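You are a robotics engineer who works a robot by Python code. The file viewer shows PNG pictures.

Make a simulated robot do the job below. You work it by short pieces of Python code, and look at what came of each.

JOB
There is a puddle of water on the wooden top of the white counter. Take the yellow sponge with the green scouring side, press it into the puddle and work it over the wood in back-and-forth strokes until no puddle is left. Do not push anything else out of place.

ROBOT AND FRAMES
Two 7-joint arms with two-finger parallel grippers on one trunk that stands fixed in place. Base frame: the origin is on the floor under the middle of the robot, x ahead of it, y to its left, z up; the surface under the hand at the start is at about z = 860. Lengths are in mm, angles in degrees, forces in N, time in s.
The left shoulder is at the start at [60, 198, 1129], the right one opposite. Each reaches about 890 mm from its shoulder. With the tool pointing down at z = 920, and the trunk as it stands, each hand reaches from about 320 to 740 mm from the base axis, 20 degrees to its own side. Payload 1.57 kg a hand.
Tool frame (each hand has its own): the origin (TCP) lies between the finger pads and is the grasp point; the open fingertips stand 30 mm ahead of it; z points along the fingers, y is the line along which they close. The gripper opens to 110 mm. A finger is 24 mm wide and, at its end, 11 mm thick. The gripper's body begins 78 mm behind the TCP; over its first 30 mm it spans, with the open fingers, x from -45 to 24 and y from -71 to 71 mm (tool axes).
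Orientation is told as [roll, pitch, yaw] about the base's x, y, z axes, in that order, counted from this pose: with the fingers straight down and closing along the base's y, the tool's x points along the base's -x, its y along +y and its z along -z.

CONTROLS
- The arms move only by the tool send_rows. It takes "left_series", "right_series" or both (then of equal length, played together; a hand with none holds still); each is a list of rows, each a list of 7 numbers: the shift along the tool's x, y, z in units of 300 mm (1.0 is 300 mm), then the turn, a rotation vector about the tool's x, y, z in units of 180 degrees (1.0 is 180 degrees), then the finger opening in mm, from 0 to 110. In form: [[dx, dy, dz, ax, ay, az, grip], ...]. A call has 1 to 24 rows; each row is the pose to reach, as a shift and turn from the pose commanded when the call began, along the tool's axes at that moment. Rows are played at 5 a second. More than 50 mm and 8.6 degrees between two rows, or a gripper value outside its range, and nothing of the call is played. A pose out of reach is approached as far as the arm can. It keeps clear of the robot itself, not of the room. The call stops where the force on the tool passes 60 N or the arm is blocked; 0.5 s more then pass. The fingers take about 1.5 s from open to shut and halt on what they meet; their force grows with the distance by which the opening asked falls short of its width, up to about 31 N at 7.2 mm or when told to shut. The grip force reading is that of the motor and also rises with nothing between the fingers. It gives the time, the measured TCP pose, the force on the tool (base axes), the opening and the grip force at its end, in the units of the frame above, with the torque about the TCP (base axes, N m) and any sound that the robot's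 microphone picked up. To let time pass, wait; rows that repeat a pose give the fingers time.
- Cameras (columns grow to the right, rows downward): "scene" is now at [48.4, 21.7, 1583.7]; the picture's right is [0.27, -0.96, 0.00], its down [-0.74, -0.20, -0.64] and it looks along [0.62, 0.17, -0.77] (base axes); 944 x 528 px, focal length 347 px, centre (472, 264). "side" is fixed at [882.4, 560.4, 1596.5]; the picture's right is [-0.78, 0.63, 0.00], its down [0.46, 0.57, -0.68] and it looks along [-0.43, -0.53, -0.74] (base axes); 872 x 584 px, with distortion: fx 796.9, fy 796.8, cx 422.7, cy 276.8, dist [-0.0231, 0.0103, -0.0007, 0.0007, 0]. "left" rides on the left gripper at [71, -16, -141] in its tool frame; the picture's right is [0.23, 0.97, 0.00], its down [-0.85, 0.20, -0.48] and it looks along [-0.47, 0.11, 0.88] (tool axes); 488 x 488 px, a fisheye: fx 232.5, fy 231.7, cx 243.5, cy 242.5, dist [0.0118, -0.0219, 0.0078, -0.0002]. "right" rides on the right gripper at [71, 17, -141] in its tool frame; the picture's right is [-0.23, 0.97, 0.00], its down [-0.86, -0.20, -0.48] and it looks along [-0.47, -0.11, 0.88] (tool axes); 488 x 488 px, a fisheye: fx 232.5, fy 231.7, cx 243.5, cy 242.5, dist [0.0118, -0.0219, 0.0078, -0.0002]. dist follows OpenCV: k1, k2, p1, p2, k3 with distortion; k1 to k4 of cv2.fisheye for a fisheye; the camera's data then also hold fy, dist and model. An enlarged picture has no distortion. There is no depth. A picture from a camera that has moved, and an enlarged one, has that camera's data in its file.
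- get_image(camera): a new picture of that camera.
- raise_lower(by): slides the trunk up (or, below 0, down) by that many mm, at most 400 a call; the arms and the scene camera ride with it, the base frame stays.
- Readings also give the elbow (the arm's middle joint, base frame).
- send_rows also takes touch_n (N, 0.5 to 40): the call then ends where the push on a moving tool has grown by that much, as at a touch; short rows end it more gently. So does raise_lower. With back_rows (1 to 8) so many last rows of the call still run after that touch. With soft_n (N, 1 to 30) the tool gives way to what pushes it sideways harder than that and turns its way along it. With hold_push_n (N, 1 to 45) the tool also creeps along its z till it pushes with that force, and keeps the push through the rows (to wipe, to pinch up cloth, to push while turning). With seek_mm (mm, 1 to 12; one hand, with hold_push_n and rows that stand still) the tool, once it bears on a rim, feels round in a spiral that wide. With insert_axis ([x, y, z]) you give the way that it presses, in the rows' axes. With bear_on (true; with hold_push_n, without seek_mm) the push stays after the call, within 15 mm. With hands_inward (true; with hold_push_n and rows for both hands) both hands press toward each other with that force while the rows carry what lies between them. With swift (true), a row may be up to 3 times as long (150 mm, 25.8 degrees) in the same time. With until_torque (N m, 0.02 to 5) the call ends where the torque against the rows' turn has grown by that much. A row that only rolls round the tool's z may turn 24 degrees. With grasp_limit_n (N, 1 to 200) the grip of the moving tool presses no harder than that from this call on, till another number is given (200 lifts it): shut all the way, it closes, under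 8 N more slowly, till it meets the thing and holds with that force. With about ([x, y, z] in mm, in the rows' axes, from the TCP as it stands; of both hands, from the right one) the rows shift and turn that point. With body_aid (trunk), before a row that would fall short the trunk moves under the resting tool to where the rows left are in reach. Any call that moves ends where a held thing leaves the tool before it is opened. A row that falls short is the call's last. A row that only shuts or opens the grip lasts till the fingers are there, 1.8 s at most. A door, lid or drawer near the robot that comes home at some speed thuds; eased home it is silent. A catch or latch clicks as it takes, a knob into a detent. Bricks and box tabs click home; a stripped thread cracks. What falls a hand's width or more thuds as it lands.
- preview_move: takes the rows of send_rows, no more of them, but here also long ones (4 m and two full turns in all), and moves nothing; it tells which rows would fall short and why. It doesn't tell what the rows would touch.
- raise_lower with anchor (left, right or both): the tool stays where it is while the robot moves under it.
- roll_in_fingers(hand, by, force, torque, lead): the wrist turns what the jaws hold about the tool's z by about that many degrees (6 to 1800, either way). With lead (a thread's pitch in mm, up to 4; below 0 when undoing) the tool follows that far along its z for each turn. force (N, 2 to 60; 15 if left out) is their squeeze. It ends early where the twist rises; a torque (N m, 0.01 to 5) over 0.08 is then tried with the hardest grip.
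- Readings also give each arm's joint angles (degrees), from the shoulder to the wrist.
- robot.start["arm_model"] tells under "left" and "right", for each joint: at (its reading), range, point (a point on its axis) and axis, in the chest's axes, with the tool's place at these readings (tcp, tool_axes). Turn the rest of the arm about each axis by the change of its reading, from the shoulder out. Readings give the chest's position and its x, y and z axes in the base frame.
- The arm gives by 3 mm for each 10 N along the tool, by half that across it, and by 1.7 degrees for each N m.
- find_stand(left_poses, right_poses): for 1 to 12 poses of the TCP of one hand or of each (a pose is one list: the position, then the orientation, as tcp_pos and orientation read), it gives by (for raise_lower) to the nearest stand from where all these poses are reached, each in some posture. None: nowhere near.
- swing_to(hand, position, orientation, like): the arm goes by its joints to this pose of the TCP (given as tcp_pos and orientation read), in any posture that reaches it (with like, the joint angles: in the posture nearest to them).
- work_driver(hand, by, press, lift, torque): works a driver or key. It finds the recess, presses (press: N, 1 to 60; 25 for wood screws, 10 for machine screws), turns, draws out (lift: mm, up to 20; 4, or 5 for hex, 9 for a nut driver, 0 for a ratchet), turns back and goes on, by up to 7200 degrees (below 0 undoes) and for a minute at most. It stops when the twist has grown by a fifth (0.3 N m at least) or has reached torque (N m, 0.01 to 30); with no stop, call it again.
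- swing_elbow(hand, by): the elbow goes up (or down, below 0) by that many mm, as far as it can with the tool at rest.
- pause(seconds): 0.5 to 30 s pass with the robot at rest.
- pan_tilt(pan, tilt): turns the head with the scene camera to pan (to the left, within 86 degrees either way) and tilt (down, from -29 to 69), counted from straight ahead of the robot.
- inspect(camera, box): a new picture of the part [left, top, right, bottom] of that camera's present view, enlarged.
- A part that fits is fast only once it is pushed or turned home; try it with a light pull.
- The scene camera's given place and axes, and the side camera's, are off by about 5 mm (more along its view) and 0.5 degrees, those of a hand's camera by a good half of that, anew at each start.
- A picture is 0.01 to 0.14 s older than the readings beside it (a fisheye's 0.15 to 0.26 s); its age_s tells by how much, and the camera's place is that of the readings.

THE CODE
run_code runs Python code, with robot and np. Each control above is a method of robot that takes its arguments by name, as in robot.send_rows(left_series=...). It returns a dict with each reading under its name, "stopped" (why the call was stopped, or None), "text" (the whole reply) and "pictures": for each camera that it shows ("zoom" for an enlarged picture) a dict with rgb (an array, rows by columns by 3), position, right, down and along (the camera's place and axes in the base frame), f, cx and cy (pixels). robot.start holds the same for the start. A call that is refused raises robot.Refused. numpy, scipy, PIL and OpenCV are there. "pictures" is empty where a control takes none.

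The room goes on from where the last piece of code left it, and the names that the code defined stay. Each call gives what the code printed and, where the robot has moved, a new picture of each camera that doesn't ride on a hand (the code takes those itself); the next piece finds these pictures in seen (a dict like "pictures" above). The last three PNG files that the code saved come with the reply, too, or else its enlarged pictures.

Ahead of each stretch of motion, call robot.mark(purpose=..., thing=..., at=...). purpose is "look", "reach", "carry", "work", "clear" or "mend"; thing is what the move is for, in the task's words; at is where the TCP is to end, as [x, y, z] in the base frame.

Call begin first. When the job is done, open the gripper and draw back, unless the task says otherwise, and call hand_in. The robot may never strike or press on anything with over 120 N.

Request:
begin()

```text
The code runs in /workdir/runs/start0.
t: 0.0
left_tcp_pos: [349.2, 303.7, 1159.2]
left_orientation: [0.0, 0.1, 0.0]
left_wrist_force: [-0.5, 0.2, -0.8]
left_wrist_torque: [0.01, -0.02, -0.03]
left_opening: 109.9
left_finger_force: 0.2
left_joint angles: [48.5, -21.1, 36.5, 114.2, -7.3, 78.4, -12.2]
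left_elbow: [20.1, 227.2, 1432.7]
right_tcp_pos: [518.8, -93.1, 1139.3]
right_orientation: [0.1, 0.0, -0.1]
right_wrist_force: [-0.2, 0.1, 0.5]
right_wrist_torque: [-0.01, 0.0, 0.02]
right_opening: 110.0
right_finger_force: 0.1
right_joint angles: [-41.6, 27.0, -27.2, 81.7, -7.3, 79.8, 18.1]
right_elbow: [195.1, -192.3, 1406.8]
trunk travel left (down, up): [-577.0, 13.0]
chest position: [1.8, 0.1, 1129.8]
chest axes: [[1.0, 0.0, -0.0012], [0.0, 1.0, -0.0004], [0.0012, 0.0004, 1.0]]
head pan, tilt: [15.4, 49.9]
at 0 s; pictures: scene, side
```

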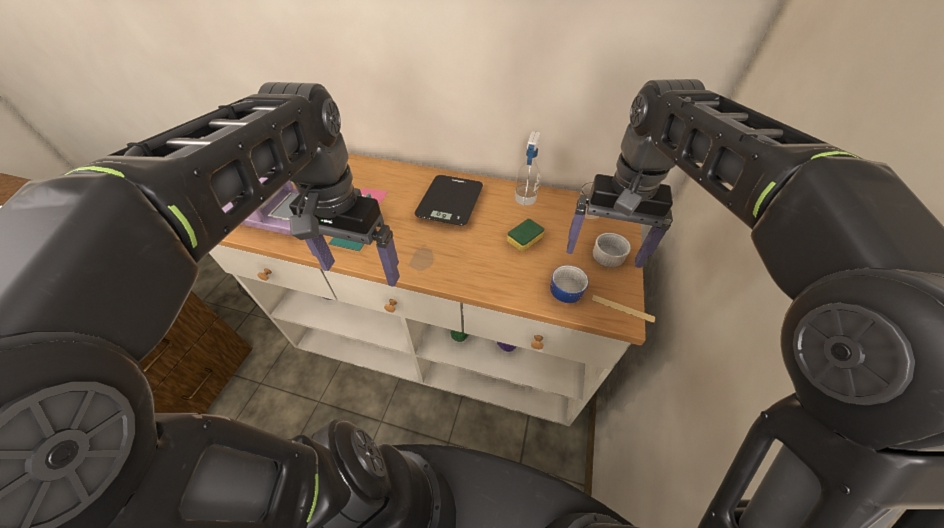

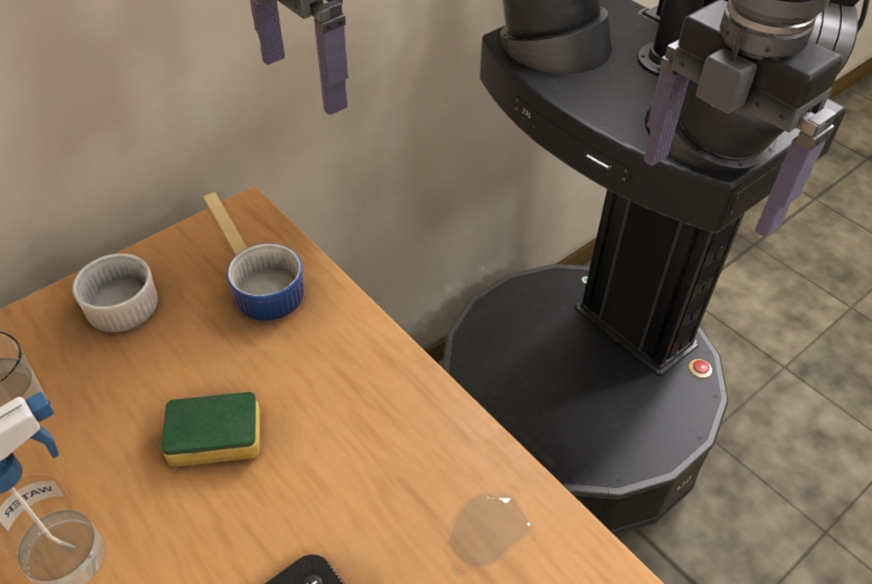

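```python
print(robot.start.keys())
for k,p in robot.start['pictures'].items():
    print(k,{a:b for a,b in p.items() if a!='rgb'})
z1=robot.inspect(camera='scene',box=[380,170,600,310])
z2=robot.inspect(camera='side',box=[130,360,300,490])
z3=robot.inspect(camera='side',box=[400,450,600,584])
for z in (z1,z2,z3):
    print({a:b for a,b in z['pictures']['zoom'].items() if a!='rgb'}, z['pictures']['zoom']['rgb'].shape)
print(robot.start['arm_model'])
```

```text
dict_keys(['stopped', 'text', 't', 'left_tcp_pos', 'left_orientation', 'left_wrist_force', 'left_wrist_torque', 'left_opening', 'left_finger_force', 'left_joint angles', 'left_elbow', 'right_tcp_pos', 'right_orientation', 'right_wrist_force', 'right_wrist_torque', 'right_opening', 'right_finger_force', 'right_joint angles', 'right_elbow', 'trunk travel left (down, up)', 'chest position', 'chest axes', 'head pan, tilt', 'pictures', 'arm_model'])
scene {'position': array([  48.4,   21.7, 1583.7]), 'right': array([ 2.662e-01, -9.639e-01,  1.000e-04]), 'down': array([-0.7386, -0.204 , -0.6425]), 'along': array([ 0.6194,  0.171 , -0.7662]), 'f': 347.0, 'cx': 472.0, 'cy': 264.0, 'age_s': 0.032}
right {'position': array([ 448.1,  -76.8, 1279.4]), 'right': array([2.261e-01, 9.741e-01, 7.000e-04]), 'down': array([ 0.8552, -0.1989,  0.4786]), 'along': array([ 0.4663, -0.1077, -0.8781]), 'f': 232.5, 'cx': 243.5, 'cy': 242.5, 'fy': 231.7, 'dist': array([ 0.0118, -0.0219,  0.0078, -0.0002]), 'model': 'fisheye', 'age_s': 0.24}
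left {'position': array([ 277.4,  287.3, 1299.7]), 'right': array([-0.2265,  0.974 ,  0.0011]), 'down': array([0.8563, 0.1986, 0.4768]), 'along': array([ 0.4641,  0.1089, -0.879 ]), 'f': 232.5, 'cx': 243.5, 'cy': 242.5, 'fy': 231.7, 'dist': array([ 0.0118, -0.0219,  0.0078, -0.0002]), 'model': 'fisheye', 'age_s': 0.222}
side {'position': array([ 882.4,  560.4, 1596.5]), 'right': array([-0.7758,  0.6309,  0.    ]), 'down': array([ 0.4645,  0.5712, -0.6767]), 'along': array([-0.427 , -0.525 , -0.7362]), 'f': 796.9, 'cx': 422.7, 'cy': 276.8, 'fy': 796.8, 'dist': array([-0.0231,  0.0103, -0.0007,  0.0007,  0.    ]), 'model': 'radial', 'age_s': 0.108}
{'position': array([  48.4,   21.7, 1583.7]), 'right': array([ 2.662e-01, -9.639e-01,  1.000e-04]), 'down': array([-0.7386, -0.204 , -0.6425]), 'along': array([ 0.6194,  0.171 , -0.7662]), 'f': 1308.5, 'cx': 404.1, 'cy': 354.5, 'age_s': 0.032} (528, 944, 3)
{'position': array([ 882.4,  560.4, 1596.5]), 'right': array([-0.7758,  0.6309,  0.    ]), 'down': array([ 0.4645,  0.5712, -0.6767]), 'along': array([-0.427 , -0.525 , -0.7362]), 'f': 3545.2, 'cx': 1364.2, 'cy': -370.7, 'age_s': 0.108} (583, 872, 3)
{'position': array([ 882.4,  560.4, 1596.5]), 'right': array([-0.7758,  0.6309,  0.    ]), 'down': array([ 0.4645,  0.5712, -0.6767]), 'along': array([-0.427 , -0.525 , -0.7362]), 'f': 3439.2, 'cx': 101.3, 'cy': -748.8, 'age_s': 0.108} (583, 872, 3)
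{'left': {'at': [48.49, -21.12, 36.46, 114.15, -7.27, 78.44, -12.22], 'range': [[-129.0, 129.0], [-84.0, 118.0], [-147.0, 147.0], [2.0, 147.0], [-164.0, 164.0], [-81.0, 81.0], [-172.0, 172.0]], 'point': [[58.8, 143.1, -150.2], [58.7, 198.0, 0.4], [36.5, 204.1, 89.9], [18.7, 227.6, 306.5], [127.4, 255.8, 320.2], [345.6, 303.0, 274.8], [345.7, 303.1, 204.8]], 'axis': [[-0.0011, 0.3425, 0.9395], [-0.7485, 0.6227, -0.2279], [0.24, -0.066, -0.9685], [-0.2347, 0.9642, -0.1238], [-0.9577, -0.2075, 0.1993], [-0.2117, 0.9773, 0.0002], [-0.0011, -0.0004, 1.0]], 'slides': [False, False, False, False, False, False, False], 'tcp': [345.8, 303.1, 31.8], 'tool_axes': [[-1.0, 0.0, -0.0011], [0.0, 1.0, 0.0004], [0.0011, 0.0004, -1.0]]}, 'right': {'at': [-41.64, 27.03, -27.21, 81.67, -7.34, 79.78, 18.08], 'range': [[-129.0, 129.0], [-84.0, 118.0], [-147.0, 147.0], [2.0, 147.0], [-164.0, 164.0], [-81.0, 81.0], [-172.0, 172.0]], 'point': [[58.8, -143.9, -150.3], [58.7, -198.9, 0.2], [89.9, -200.9, 87.2], [195.2, -194.5, 278.6], [303.0, -164.1, 295.0], [516.2, -94.5, 255.1], [516.3, -94.5, 185.1]], 'axis': [[0.0011, 0.3433, -0.9392], [-0.6648, 0.7019, 0.2558], [0.3385, -0.0222, 0.9407], [-0.2867, 0.9498, 0.1256], [0.9359, 0.3056, -0.1754], [-0.3105, 0.9506, -0.0003], [0.002, 0.0004, -1.0]], 'slides': [False, False, False, False, False, False, False], 'tcp': [516.6, -94.4, 12.1], 'tool_axes': [[-1.0, -0.0001, -0.002], [-0.0001, 1.0, 0.0004], [0.002, 0.0004, -1.0]]}}
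at 0 s; pictures: 002_zoom.png, 003_zoom.png, 004_zoom.png
```

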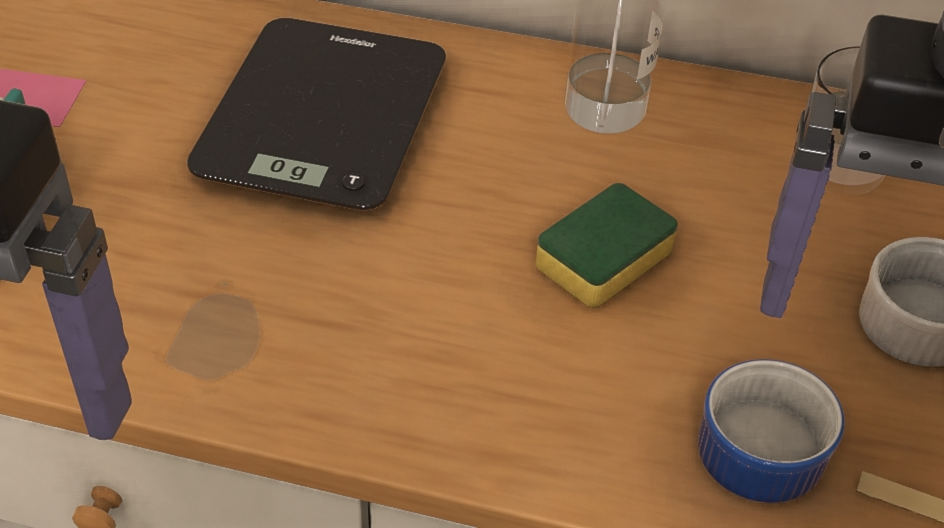

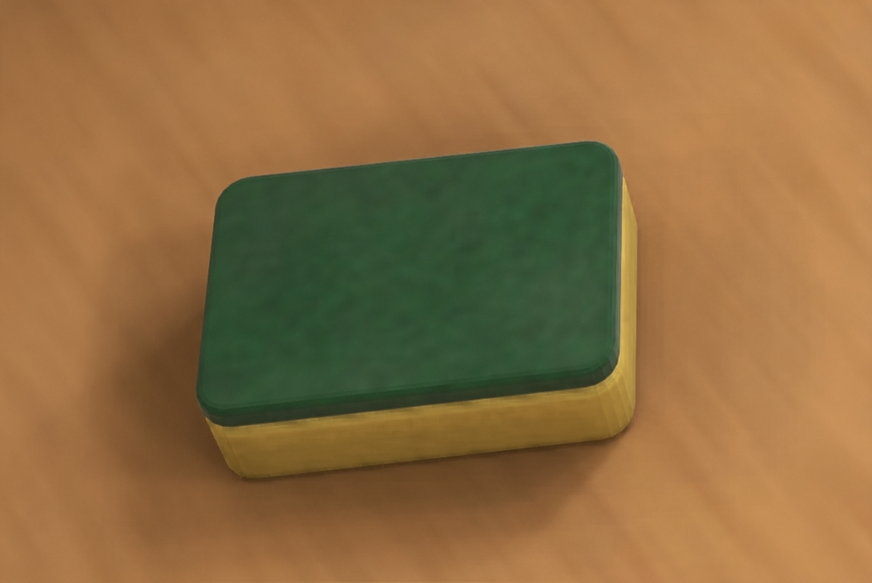

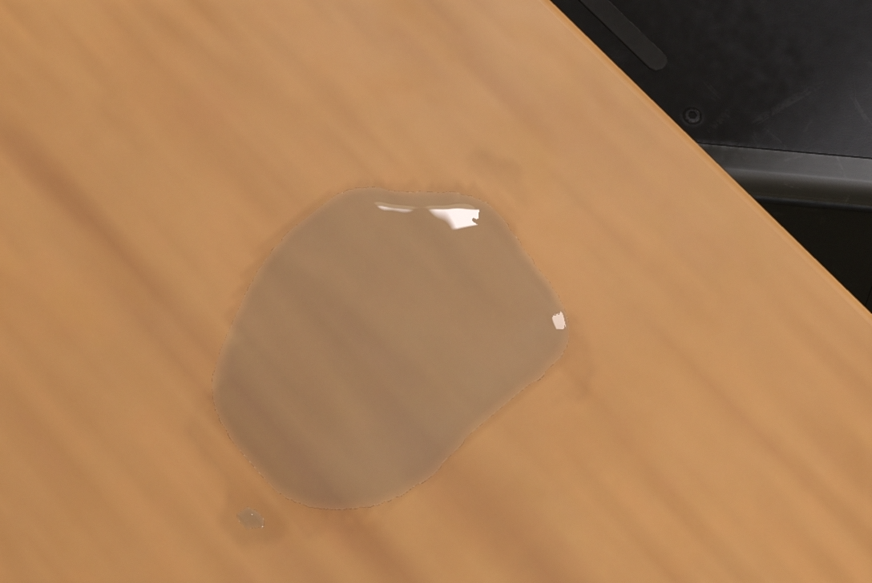

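```python
import cv2
from PIL import Image
def ray(p,u,v):
    if 'dist' in p and p.get('model')=='fisheye':
        K=np.array([[p['f'],0,p['cx']],[0,p['fy'],p['cy']],[0,0,1]])
        x,y=cv2.fisheye.undistortPoints(np.array([[[u,v]]],float),K,np.array(p['dist'],float))[0,0]
    elif 'dist' in p:
        K=np.array([[p['f'],0,p['cx']],[0,p['fy'],p['cy']],[0,0,1]])
        x,y=cv2.undistortPoints(np.array([[[u,v]]],float),K,np.array(p['dist'],float))[0,0]
    else:
        x,y=(u-p['cx'])/p['f'],(v-p['cy'])/p['f']
    d=p['along']+x*p['right']+y*p['down']
    return np.array(p['position'],float),d/np.linalg.norm(d)
def onz(p,u,v,z):
    o,d=ray(p,u,v); return o+d*(z-o[2])/d[2]
def tri(*rs):
    A=np.zeros((3,3));b=np.zeros(3)
    for o,d in rs:
        M=np.eye(3)-np.outer(d,d);A+=M;b+=M@o
    x=np.linalg.solve(A,b)
    return x,[float(np.linalg.norm(np.cross(x-o,d))) for o,d in rs]
np.set_printoptions(precision=1,suppress=True)
Z1,Z2,Z3=[z['pictures']['zoom'] for z in (z1,z2,z3)]
print('drop',tri(ray(Z1,226,285),ray(Z3,251,519)))
print('puddle',tri(ray(Z1,215,336),ray(Z3,385,345)))
# sponge top corners (virtual)
sc={'far':(620,179),'right':(682,224),'near':(595,287),'left':(534,240)}
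sd={'far':(195,421),'right':(221,181),'near':(620,137),'left':(617,374)}
for k in sc: print(k,tri(ray(Z1,*sc[k]),ray(Z2,*sd[k])))
for uv in [(370,188),(480,197),(567,335),(470,430),(350,510),(270,480),(213,395),(260,270),(251,519)]:
    print(uv,onz(Z3,*uv,860))
print('edge',onz(Z3,552,0,860),onz(Z3,871,313,860))
print('edge',onz(Z1,0,415,860),onz(Z1,600,520,860))
print('scale',[onz(Z1,*uv,870) for uv in [(188,172),(380,212),(448,48),(272,15)]])
for c in ('left','right'):
    Image.fromarray(robot.start['pictures'][c]['rgb']).resize((976,976)).save(c+'.png')
```

```text
drop (array([666.7, 338.9, 852.5]), [5.617627203120577, 5.617627203120638])
puddle (array([616.5, 328.3, 852.5]), [5.044352971619552, 5.044352971619599])
far (array([830.4,  66.3, 881.2]), [5.562172643780855, 5.562172643780811])
right (array([795.1,  11.4, 880.4]), [4.218077033009279, 4.218077033009317])
near (array([713.7,  63. , 880.8]), [2.754397528374296, 2.7543975283742363])
left (array([748.8, 117.2, 880. ]), [4.287010379804418, 4.287010379804181])
(370, 188) [593.5 304.3 860. ]
(480, 197) [575.2 322.1 860. ]
(567, 335) [583.2 359.1 860. ]
(470, 430) [615.4 361.4 860. ]
(350, 510) [648.  358.1 860. ]
(270, 480) [657.2 342.  860. ]
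(213, 395) [654.3 319.4 860. ]
(260, 270) [626.7 303.5 860. ]
(251, 519) [666.1 346.  860. ]
edge [526.  295.4 860. ] [526.1 398.7 860. ]
edge [505.8 439.3 860. ] [531.6  22.5 860. ]
scale [array([764., 400., 870.]), array([760.8, 238. , 870. ]), array([977.3, 237.8, 870. ]), array([981.9, 404.1, 870. ])]
at 0 s; pictures: left.png, right.png
```

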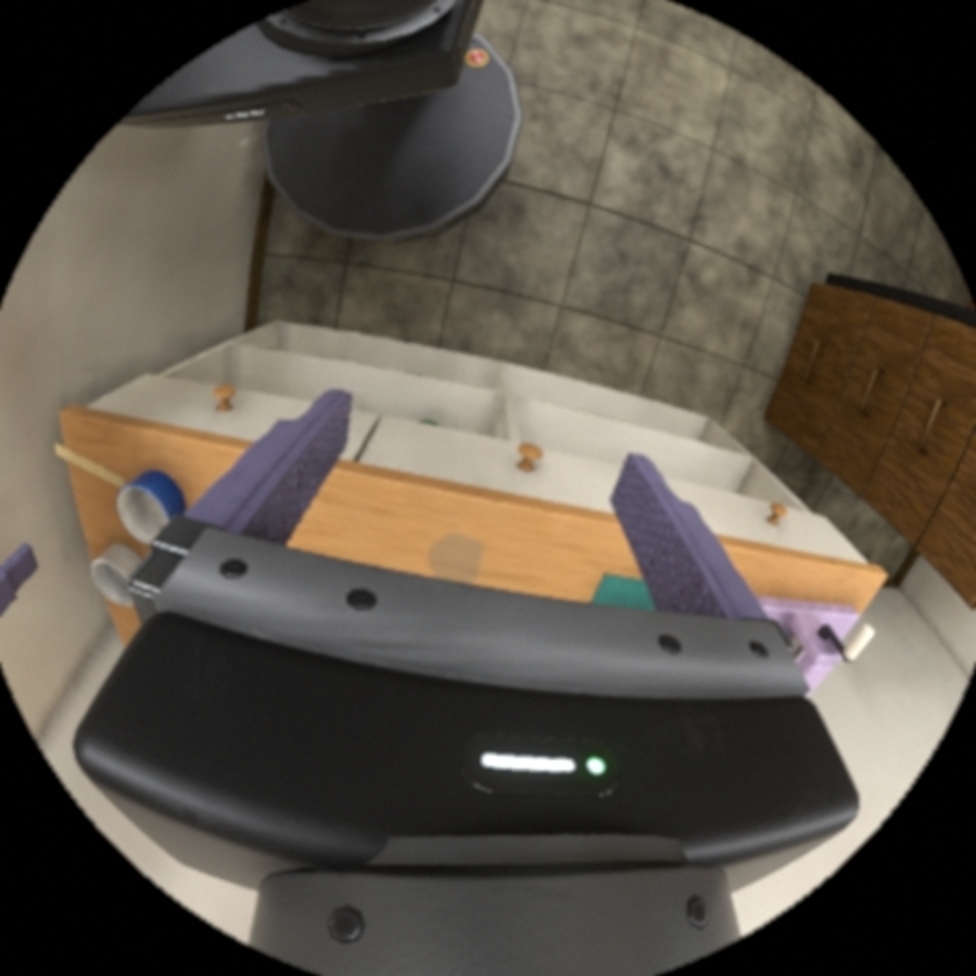

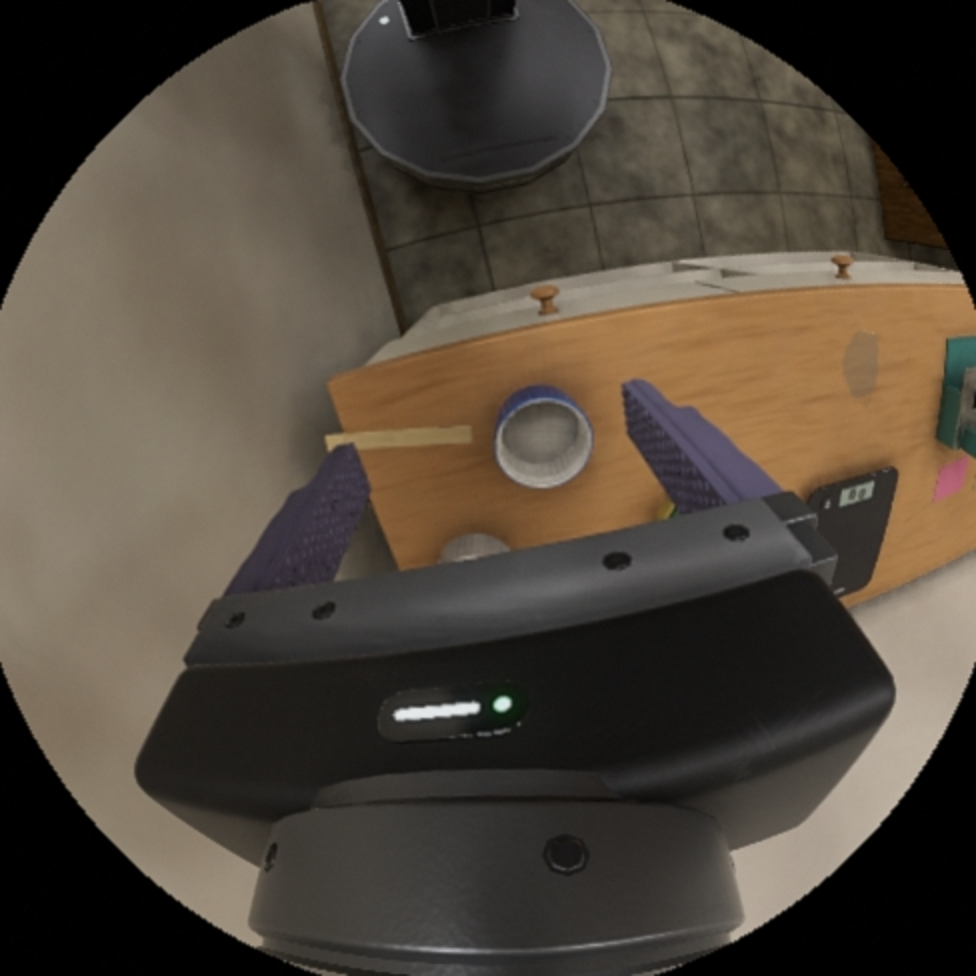

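```python
a=robot.inspect(camera='scene',box=[470,110,610,260])['pictures']['zoom']
b=robot.inspect(camera='side',box=[0,320,200,584])['pictures']['zoom']
c=robot.inspect(camera='right',box=[370,130,488,310])['pictures']['zoom']
for poses in ([[772,64,895,0,0,-32]],[[772,64,895,0,0,-32],[772,64,980,0,0,-32],[616,330,890,0,0,0],[616,390,890,0,0,0],[570,330,890,0,0,0]]):
    print(robot.find_stand(left_poses=poses)['text'])
```

```text
by: None
by: None
at 0 s; pictures: scene, side, 005_zoom.png, 006_zoom.png, 007_zoom.png
```

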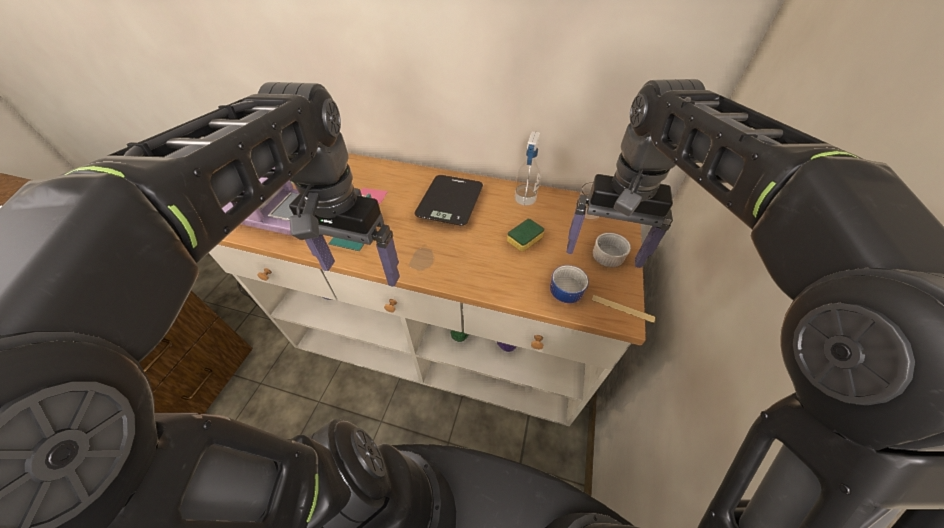

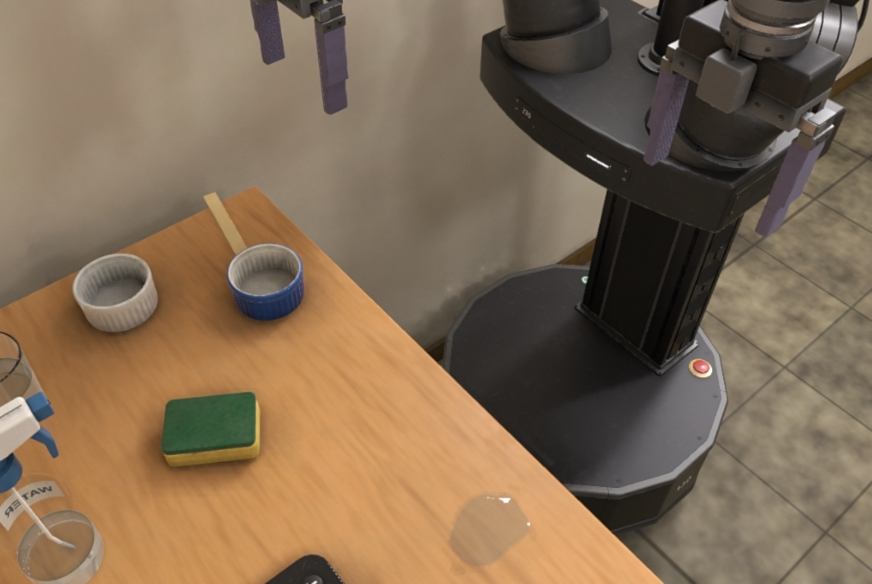

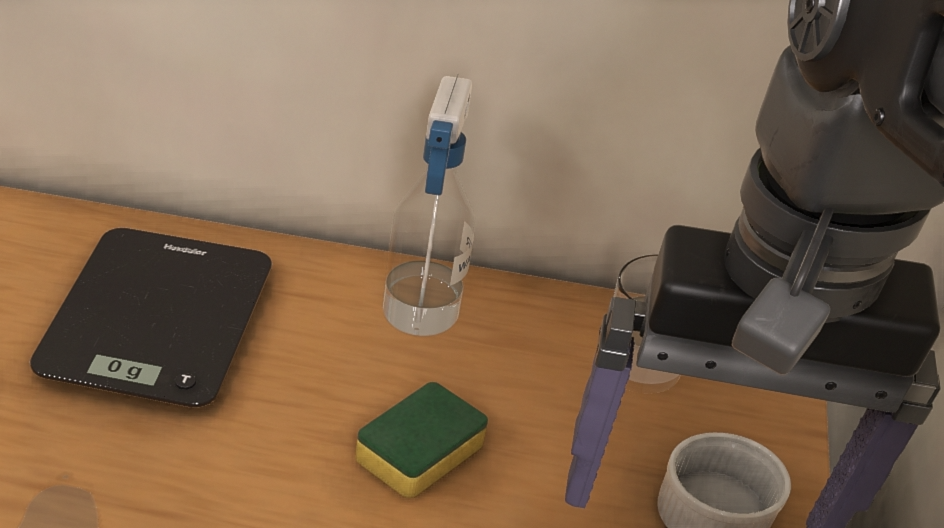

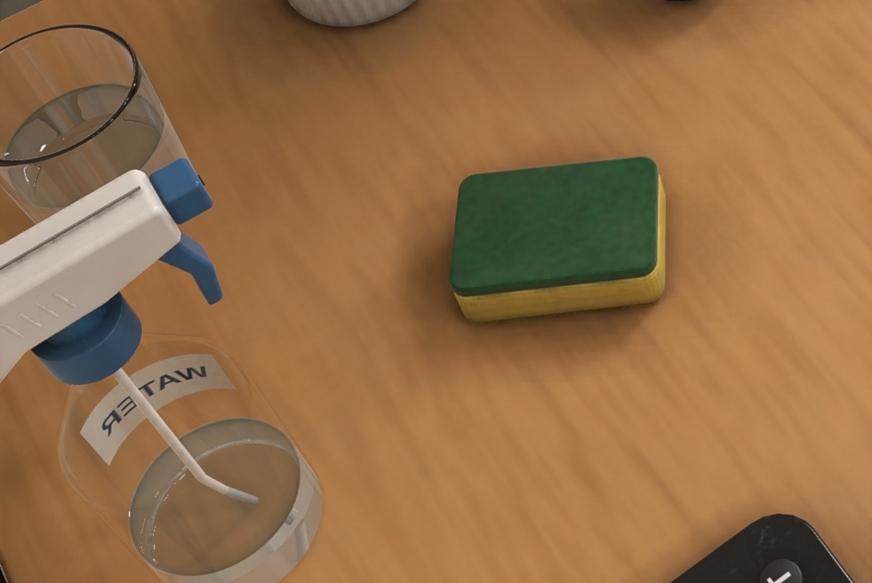

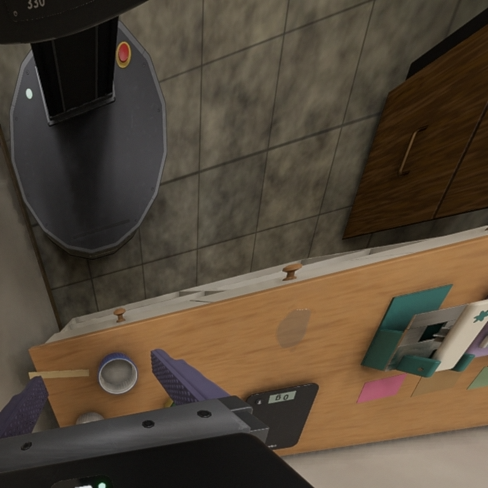

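```python
from scipy.spatial.transform import Rotation as Rot, Slerp
S=robot.start['pictures']
print('nozzle',tri(ray(a,439,139),ray(b,203,181)))
print('teal near corner',onz(S['scene'],360,251,855),onz(c,393,298,855),onz(c,362,366,855),onz(c,452,285,855))
print('puddle via right cam',onz(c,293,328,855),'via left',onz(S['left'],228,279,855))
print('puddle tri',tri(ray(Z1,215,336),ray(Z3,385,345),ray(c,293,328),ray(S['left'],228,279)))
R0=np.diag([-1.,1,-1])
def Rm(o): return Rot.from_euler('xyz',o,degrees=True).as_matrix()@R0
def rows_from(p0,o0,poses):
    Rc=Rm(o0);out=[]
    for p,o,g in poses:
        d=Rc.T@(np.array(p,float)-np.array(p0,float))/300
        rv=Rot.from_matrix(Rc.T@Rm(o)).as_rotvec(degrees=True)/180
        out.append([float(x) for x in (*d,*rv,g)])
    return out
def ease(n):
    t=np.arange(1,n+1)/n; return 0.5-0.5*np.cos(np.pi*t)
def bez(P,s):
    P=[np.array(p,float) for p in P]
    while len(P)>1: P=[(1-s)*P[i]+s*P[i+1] for i in range(len(P)-1)]
    return P[0]
def curve(P,o0,o1,g0,g1,n):
    ss=np.linspace(0,1,400);pts=np.array([bez(P,s) for s in ss])
    L=np.r_[0,np.cumsum(np.linalg.norm(np.diff(pts,axis=0),axis=1))];L/=L[-1]
    return [(bez(P,np.interp(e,L,ss)),np.array(o0,float)*(1-e)+np.array(o1,float)*e,g0*(1-e)+g1*e) for e in ease(n)]
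def show(r):
    print({k:r[k] for k in r if k in('stopped','t') or k.startswith('left')})
OG=[0,-26,-32.5]
zt=Rm(OG)[:,2]
G=np.array([772,64,872.])-zt*22
PRE=G-zt*70+np.array([0,0,15])
print(G,PRE)
p0=robot.start['left_tcp_pos'];o0=robot.start['left_orientation']
path=curve([p0,[560,210,1130],PRE-zt*70,PRE],o0,OG,110,100,17)
rows=rows_from(p0,o0,path+[(G,OG,100)])
print(robot.preview_move(left_series=rows)['text'])
print(np.linalg.norm(np.diff(np.array(rows)[:,:3],axis=0),axis=1)*300)
```

```text
nozzle (array([ 891.7,   94.8, 1065.6]), [4.230299149221332, 4.230299149221205])
teal near corner [599.4 502.6 855. ] [596.1 519.6 855. ] [749.  524.5 855. ] [596.2 622.4 855. ]
puddle via right cam [613.9 335.2 855. ] via left [618.2 328.8 855. ]
puddle tri (array([615.3, 329.2, 856.7]), [6.714407850484355, 4.444184489257695, 4.185069093826761, 1.4525216557210845])
[763.9  69.2 891.8] [738.   85.7 969.7]
every row is in reach
[12.5 20.4 27.6 33.8 38.9 42.7 45.  45.8 45.  42.7 38.9 33.8 27.6 20.4
 12.5  4.2 83.7]
at 0 s; pictures: scene, side
```

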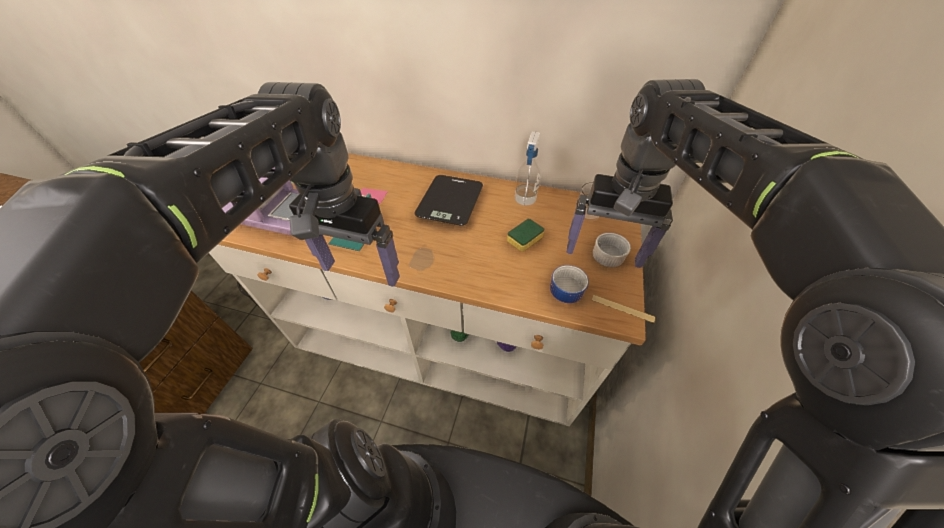

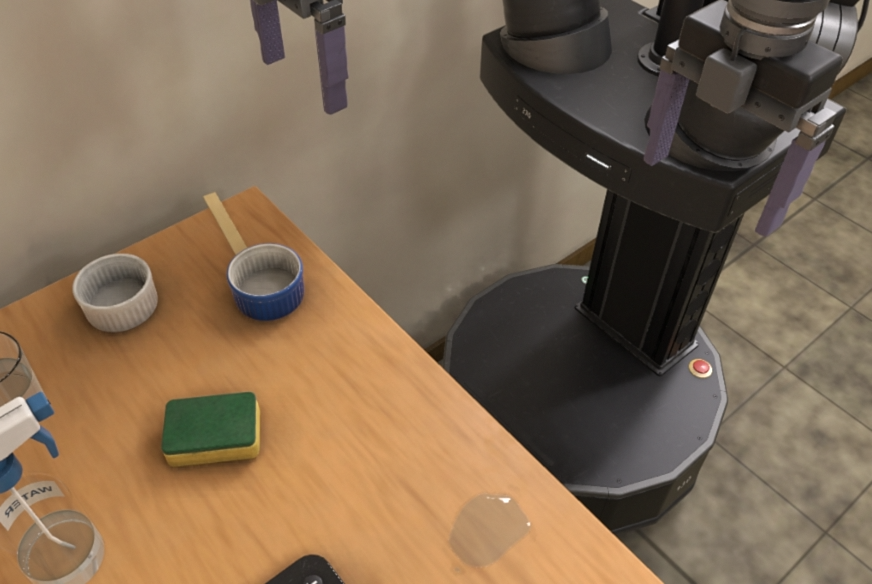

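```python
robot.mark(purpose='reach',thing='yellow sponge with the green scouring side',at=[float(x) for x in G])
r=robot.send_rows(left_series=rows_from(p0,o0,path)); show(r)
print(r['chest position'])
L1=robot.get_image(camera='left')['pictures']['left']
Image.fromarray(L1['rgb']).resize((976,976),Image.BICUBIC).save('l1.png')
```

```text
{'stopped': None, 't': 4.5, 'left_tcp_pos': [737.1, 85.2, 968.4], 'left_orientation': [-0.1, -25.8, -32.4], 'left_wrist_force': [0.5, 0.1, 0.3], 'left_wrist_torque': [0.03, 0.01, -0.02], 'left_opening': 98.8, 'left_finger_force': 0.1, 'left_joint angles': [14.6, 62.2, 44.7, 60.8, -58.0, 54.9, -2.7], 'left_elbow': [343.8, 284.2, 1226.2], "left joints allow a turn about the tool's z of": [170.0, -220.0]}
[1.6, 0.9, 1127.4]
at 5 s; pictures: scene, side, l1.png
```

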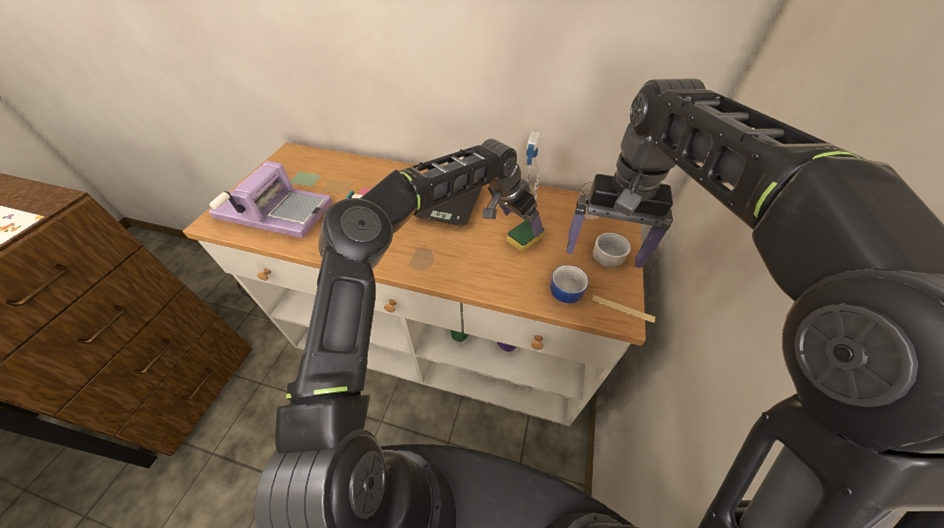

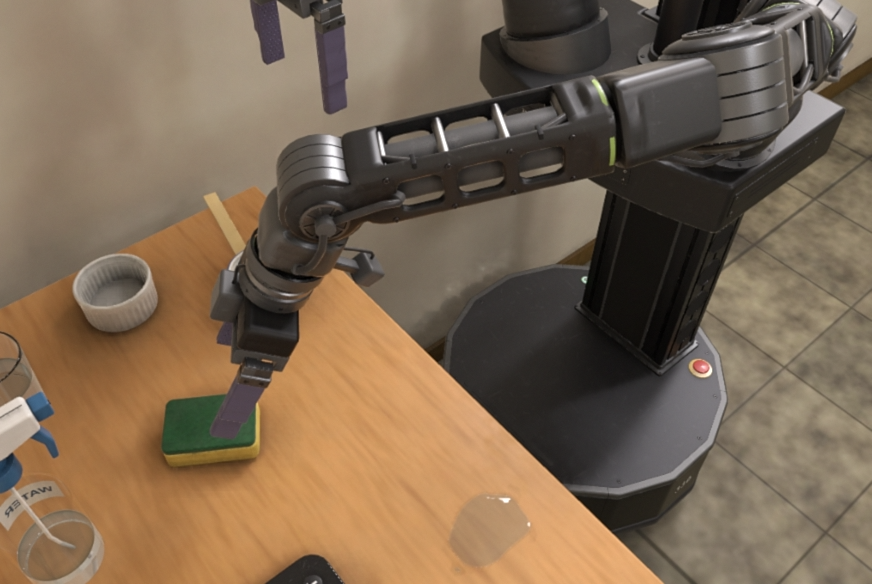

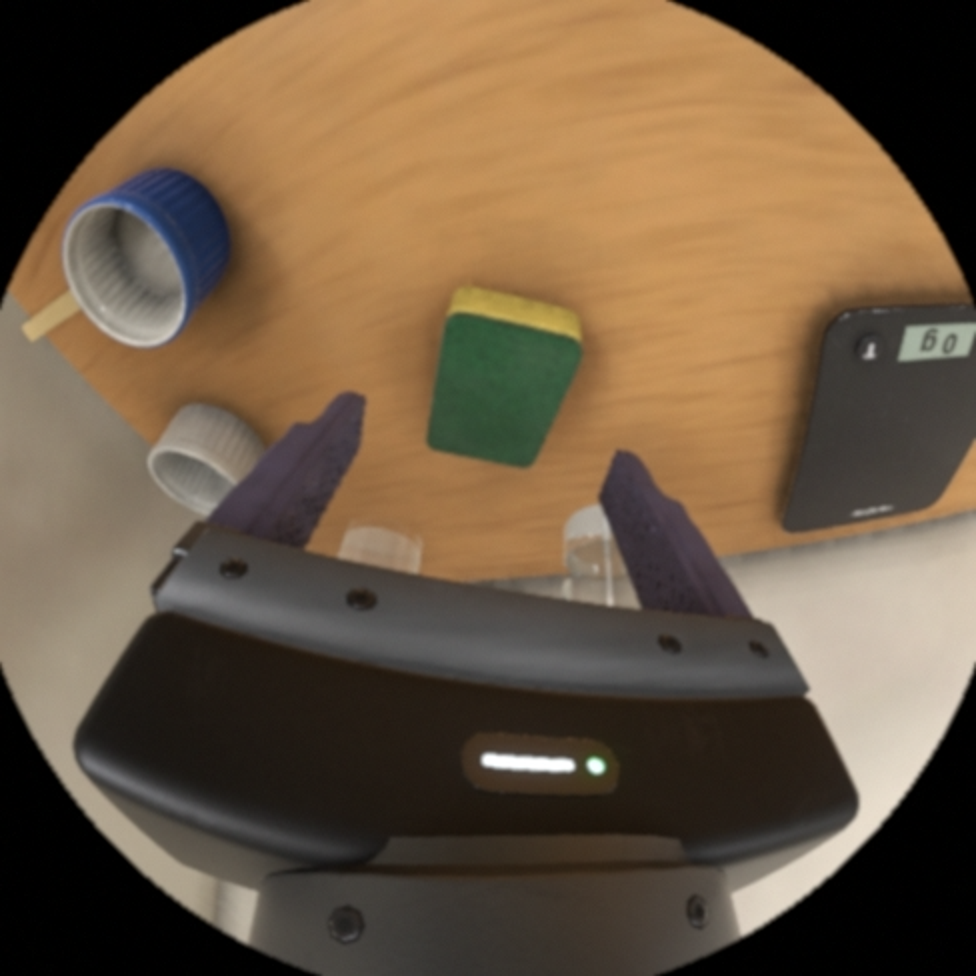

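```python
LZ=robot.inspect(camera='left',box=[195,130,310,245])['pictures']['zoom']
print({k:v for k,v in LZ.items() if k!='rgb'},LZ['rgb'].shape)
Image.fromarray(LZ['rgb']).resize((976,976),Image.BICUBIC).save('lz.png')
SZ=robot.inspect(camera='side',box=[140,330,320,480])['pictures']['zoom']
def proj(p,X):
    d=np.array(X,float)-p['position'];x,y,z=d@p['right'],d@p['down'],d@p['along']
    if p.get('model')=='fisheye':
        rr=np.hypot(x,y);th=np.arctan2(rr,z);k=p['dist'];td=th*(1+k[0]*th**2+k[1]*th**4+k[2]*th**6+k[3]*th**8)
        return np.array([p['cx']+p['f']*td*x/rr,p['cy']+p['fy']*td*y/rr])
    return np.array([p['cx']+p['f']*x/z,p['cy']+p['f']*y/z])
Rc=Rm(r['left_orientation']);pc=np.array(r['left_tcp_pos'])
im=SZ['rgb'].copy()
for sx in(-12,12):
    for sy in(49.4,60.4):
        uv=proj(SZ,pc+Rc@np.array([sx,sy,30]));cv2.circle(im,tuple(int(round(x)) for x in uv),3,(255,0,0),-1)
Image.fromarray(im).save('sz.png')
for sy in(-49.4,49.4):
    print([proj(L1,pc+Rc@np.array([sx,sy,30]))*2 for sx in (-12,12)])
```

```text
{'position': array([ 623.8,  139.1, 1065.5]), 'right': array([ 0.4,  0.9, -0.1]), 'down': array([ 0.6, -0.1,  0.8]), 'along': array([ 0.7, -0.3, -0.6]), 'f': 880.0, 'cx': 204.2, 'cy': 478.0, 'age_s': 0.238} (488, 488, 3)
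[array([361.4, 439.4]), array([368.6, 384.3])]
[array([591.7, 487.1]), array([610.2, 437. ])]
at 5 s; pictures: lz.png, sz.png
```

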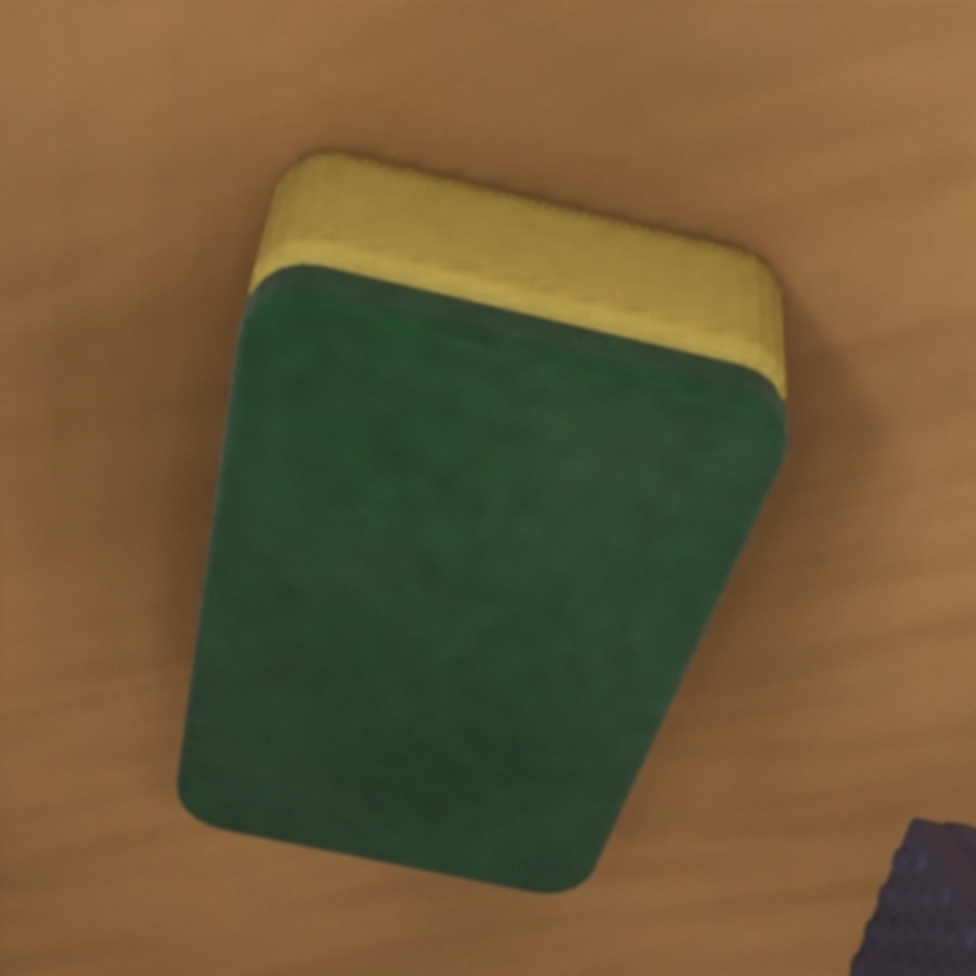

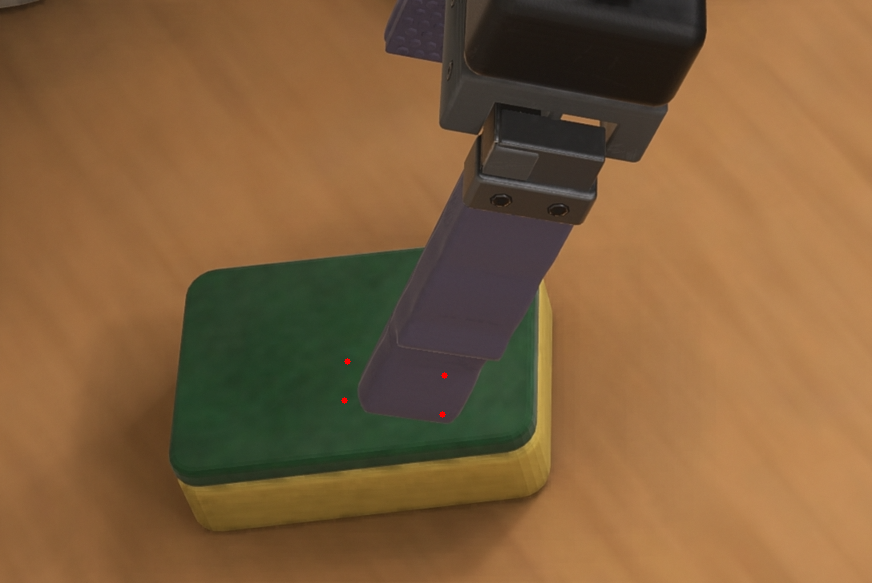

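```python
k=Z2['f']/SZ['f']
lz={'near':(246,282),'left':(801,410),'far':(578,899),'right':(174,819)}
sd={'far':(194,414),'right':(221,181),'near':(620,137),'left':(615,368)}
for dv in (0,-20):
    P={}
    for n in lz:
        x,e=tri(ray(LZ,lz[n][0]/2,(lz[n][1]+dv)/2),ray(Z2,sd[n][0]-14*k,sd[n][1]-10*k));P[n]=x
        print(n,x,np.round(e,1))
    C=np.mean(list(P.values()),axis=0)
    la=(P['far']+P['right']-P['near']-P['left'])/2;sa=(P['far']+P['left']-P['near']-P['right'])/2
    print(C,np.linalg.norm(la),np.linalg.norm(sa),np.degrees(np.arctan2(la[1],la[0])),np.degrees(np.arctan2(sa[1],sa[0]))-90)
    # bottom edge: on the vertical plane of near face
    n_=la/np.linalg.norm(la);n_[2]=0
    o,d=ray(LZ,545/2,(200+dv)/2);t=((P['near']+P['left'])/2-o)@n_/(d@n_);print('bottom',o+t*d)
    n_=sa/np.linalg.norm(sa);n_[2]=0
    o,d=ray(Z2,430-14*k,460-10*k);t=((P['far']+P['left'])/2-o)@n_/(d@n_);print('bottom side',o+t*d)
```

```text
near [716.8  66.9 892. ] [1.2 1.2]
left [750.5 121.4 892.1] [0.9 0.9]
far [830.   72.1 892.9] [1.2 1.2]
right [796.4  18.3 893. ] [1.7 1.7]
[773.4  69.7 892.5] 93.40754096523737 63.814060942723444 -31.619667303408452 -31.826515548852228
bottom [733.4  93.8 863.7]
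bottom side [790.3  96.8 860.3]
near [716.1  66.2 889.8] [0.5 0.5]
left [749.9 121.1 890.1] [0.1 0.1]
far [829.6  71.3 889.9] [0.1 0.1]
right [796.   16.9 889.7] [0.7 0.7]
[772.9  68.9 889.9] 93.94151956463885 64.13937681585352 -31.82457224337919 -31.63147674405787
bottom [733.   93.7 859.8]
bottom side [790.1  95.9 859. ]
at 5 s; pictures: none, as the robot has not moved
```

```python
OG2=[0,-26,-31.7];zt=Rm(OG2)[:,2]
G=np.array([773.5,69.2,882.])-zt*20.5
print(G)
robot.mark(purpose='reach',thing='yellow sponge with the green scouring side',at=[float(x) for x in G])
path=curve([PRE,G],OG,OG2,100,88,6)
r=robot.send_rows(left_series=rows_from(PRE,OG,path)); show(r)
if r['stopped'] is None and abs(r['left_wrist_force'][2])<3:
    r=robot.send_rows(left_series=[[0,0,0,0,0,0,0]],grasp_limit_n=16); show(r)
robot.inspect(camera='side',box=[140,330,320,480])
L=robot.get_image(camera='left')['pictures']['left']
Image.fromarray(L['rgb']).resize((976,976),Image.BICUBIC).save('l2.png')
Image.fromarray(robot.inspect(camera='side',box=[140,330,320,480])['pictures']['zoom']['rgb']).save('s2.png')
```

```text
[765.9  73.9 900.4]
{'stopped': None, 't': 6.0, 'left_tcp_pos': [764.2, 74.1, 901.5], 'left_orientation': [-0.2, -25.8, -31.6], 'left_wrist_force': [0.3, -1.2, -0.5], 'left_wrist_torque': [0.01, 0.02, 0.0], 'left_opening': 88.2, 'left_finger_force': 0.1, 'left_joint angles': [10.7, 73.2, 41.3, 48.8, -58.8, 51.9, -6.0], 'left_elbow': [360.4, 250.5, 1177.2], "left joints allow a turn about the tool's z of": [170.0, -190.0]}
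{'stopped': None, 't': 9.4, 'left_tcp_pos': [763.2, 74.3, 903.2], 'left_orientation': [-0.1, -26.2, -31.6], 'left_wrist_force': [-0.1, 0.1, 3.3], 'left_mean force': [-0.01, 0.15, 0.91], 'left_wrist_torque': [0.01, -0.04, -0.01], 'left_opening': 35.5, 'left_finger_force': 9.7, 'left_joint angles': [11.1, 72.7, 41.1, 50.0, -58.8, 51.0, -5.6], 'left_elbow': [361.8, 252.7, 1179.2], "left joints allow a turn about the tool's z of": [170.0, -190.0]}
at 9 s; pictures: scene, side, l2.png, s2.png
```

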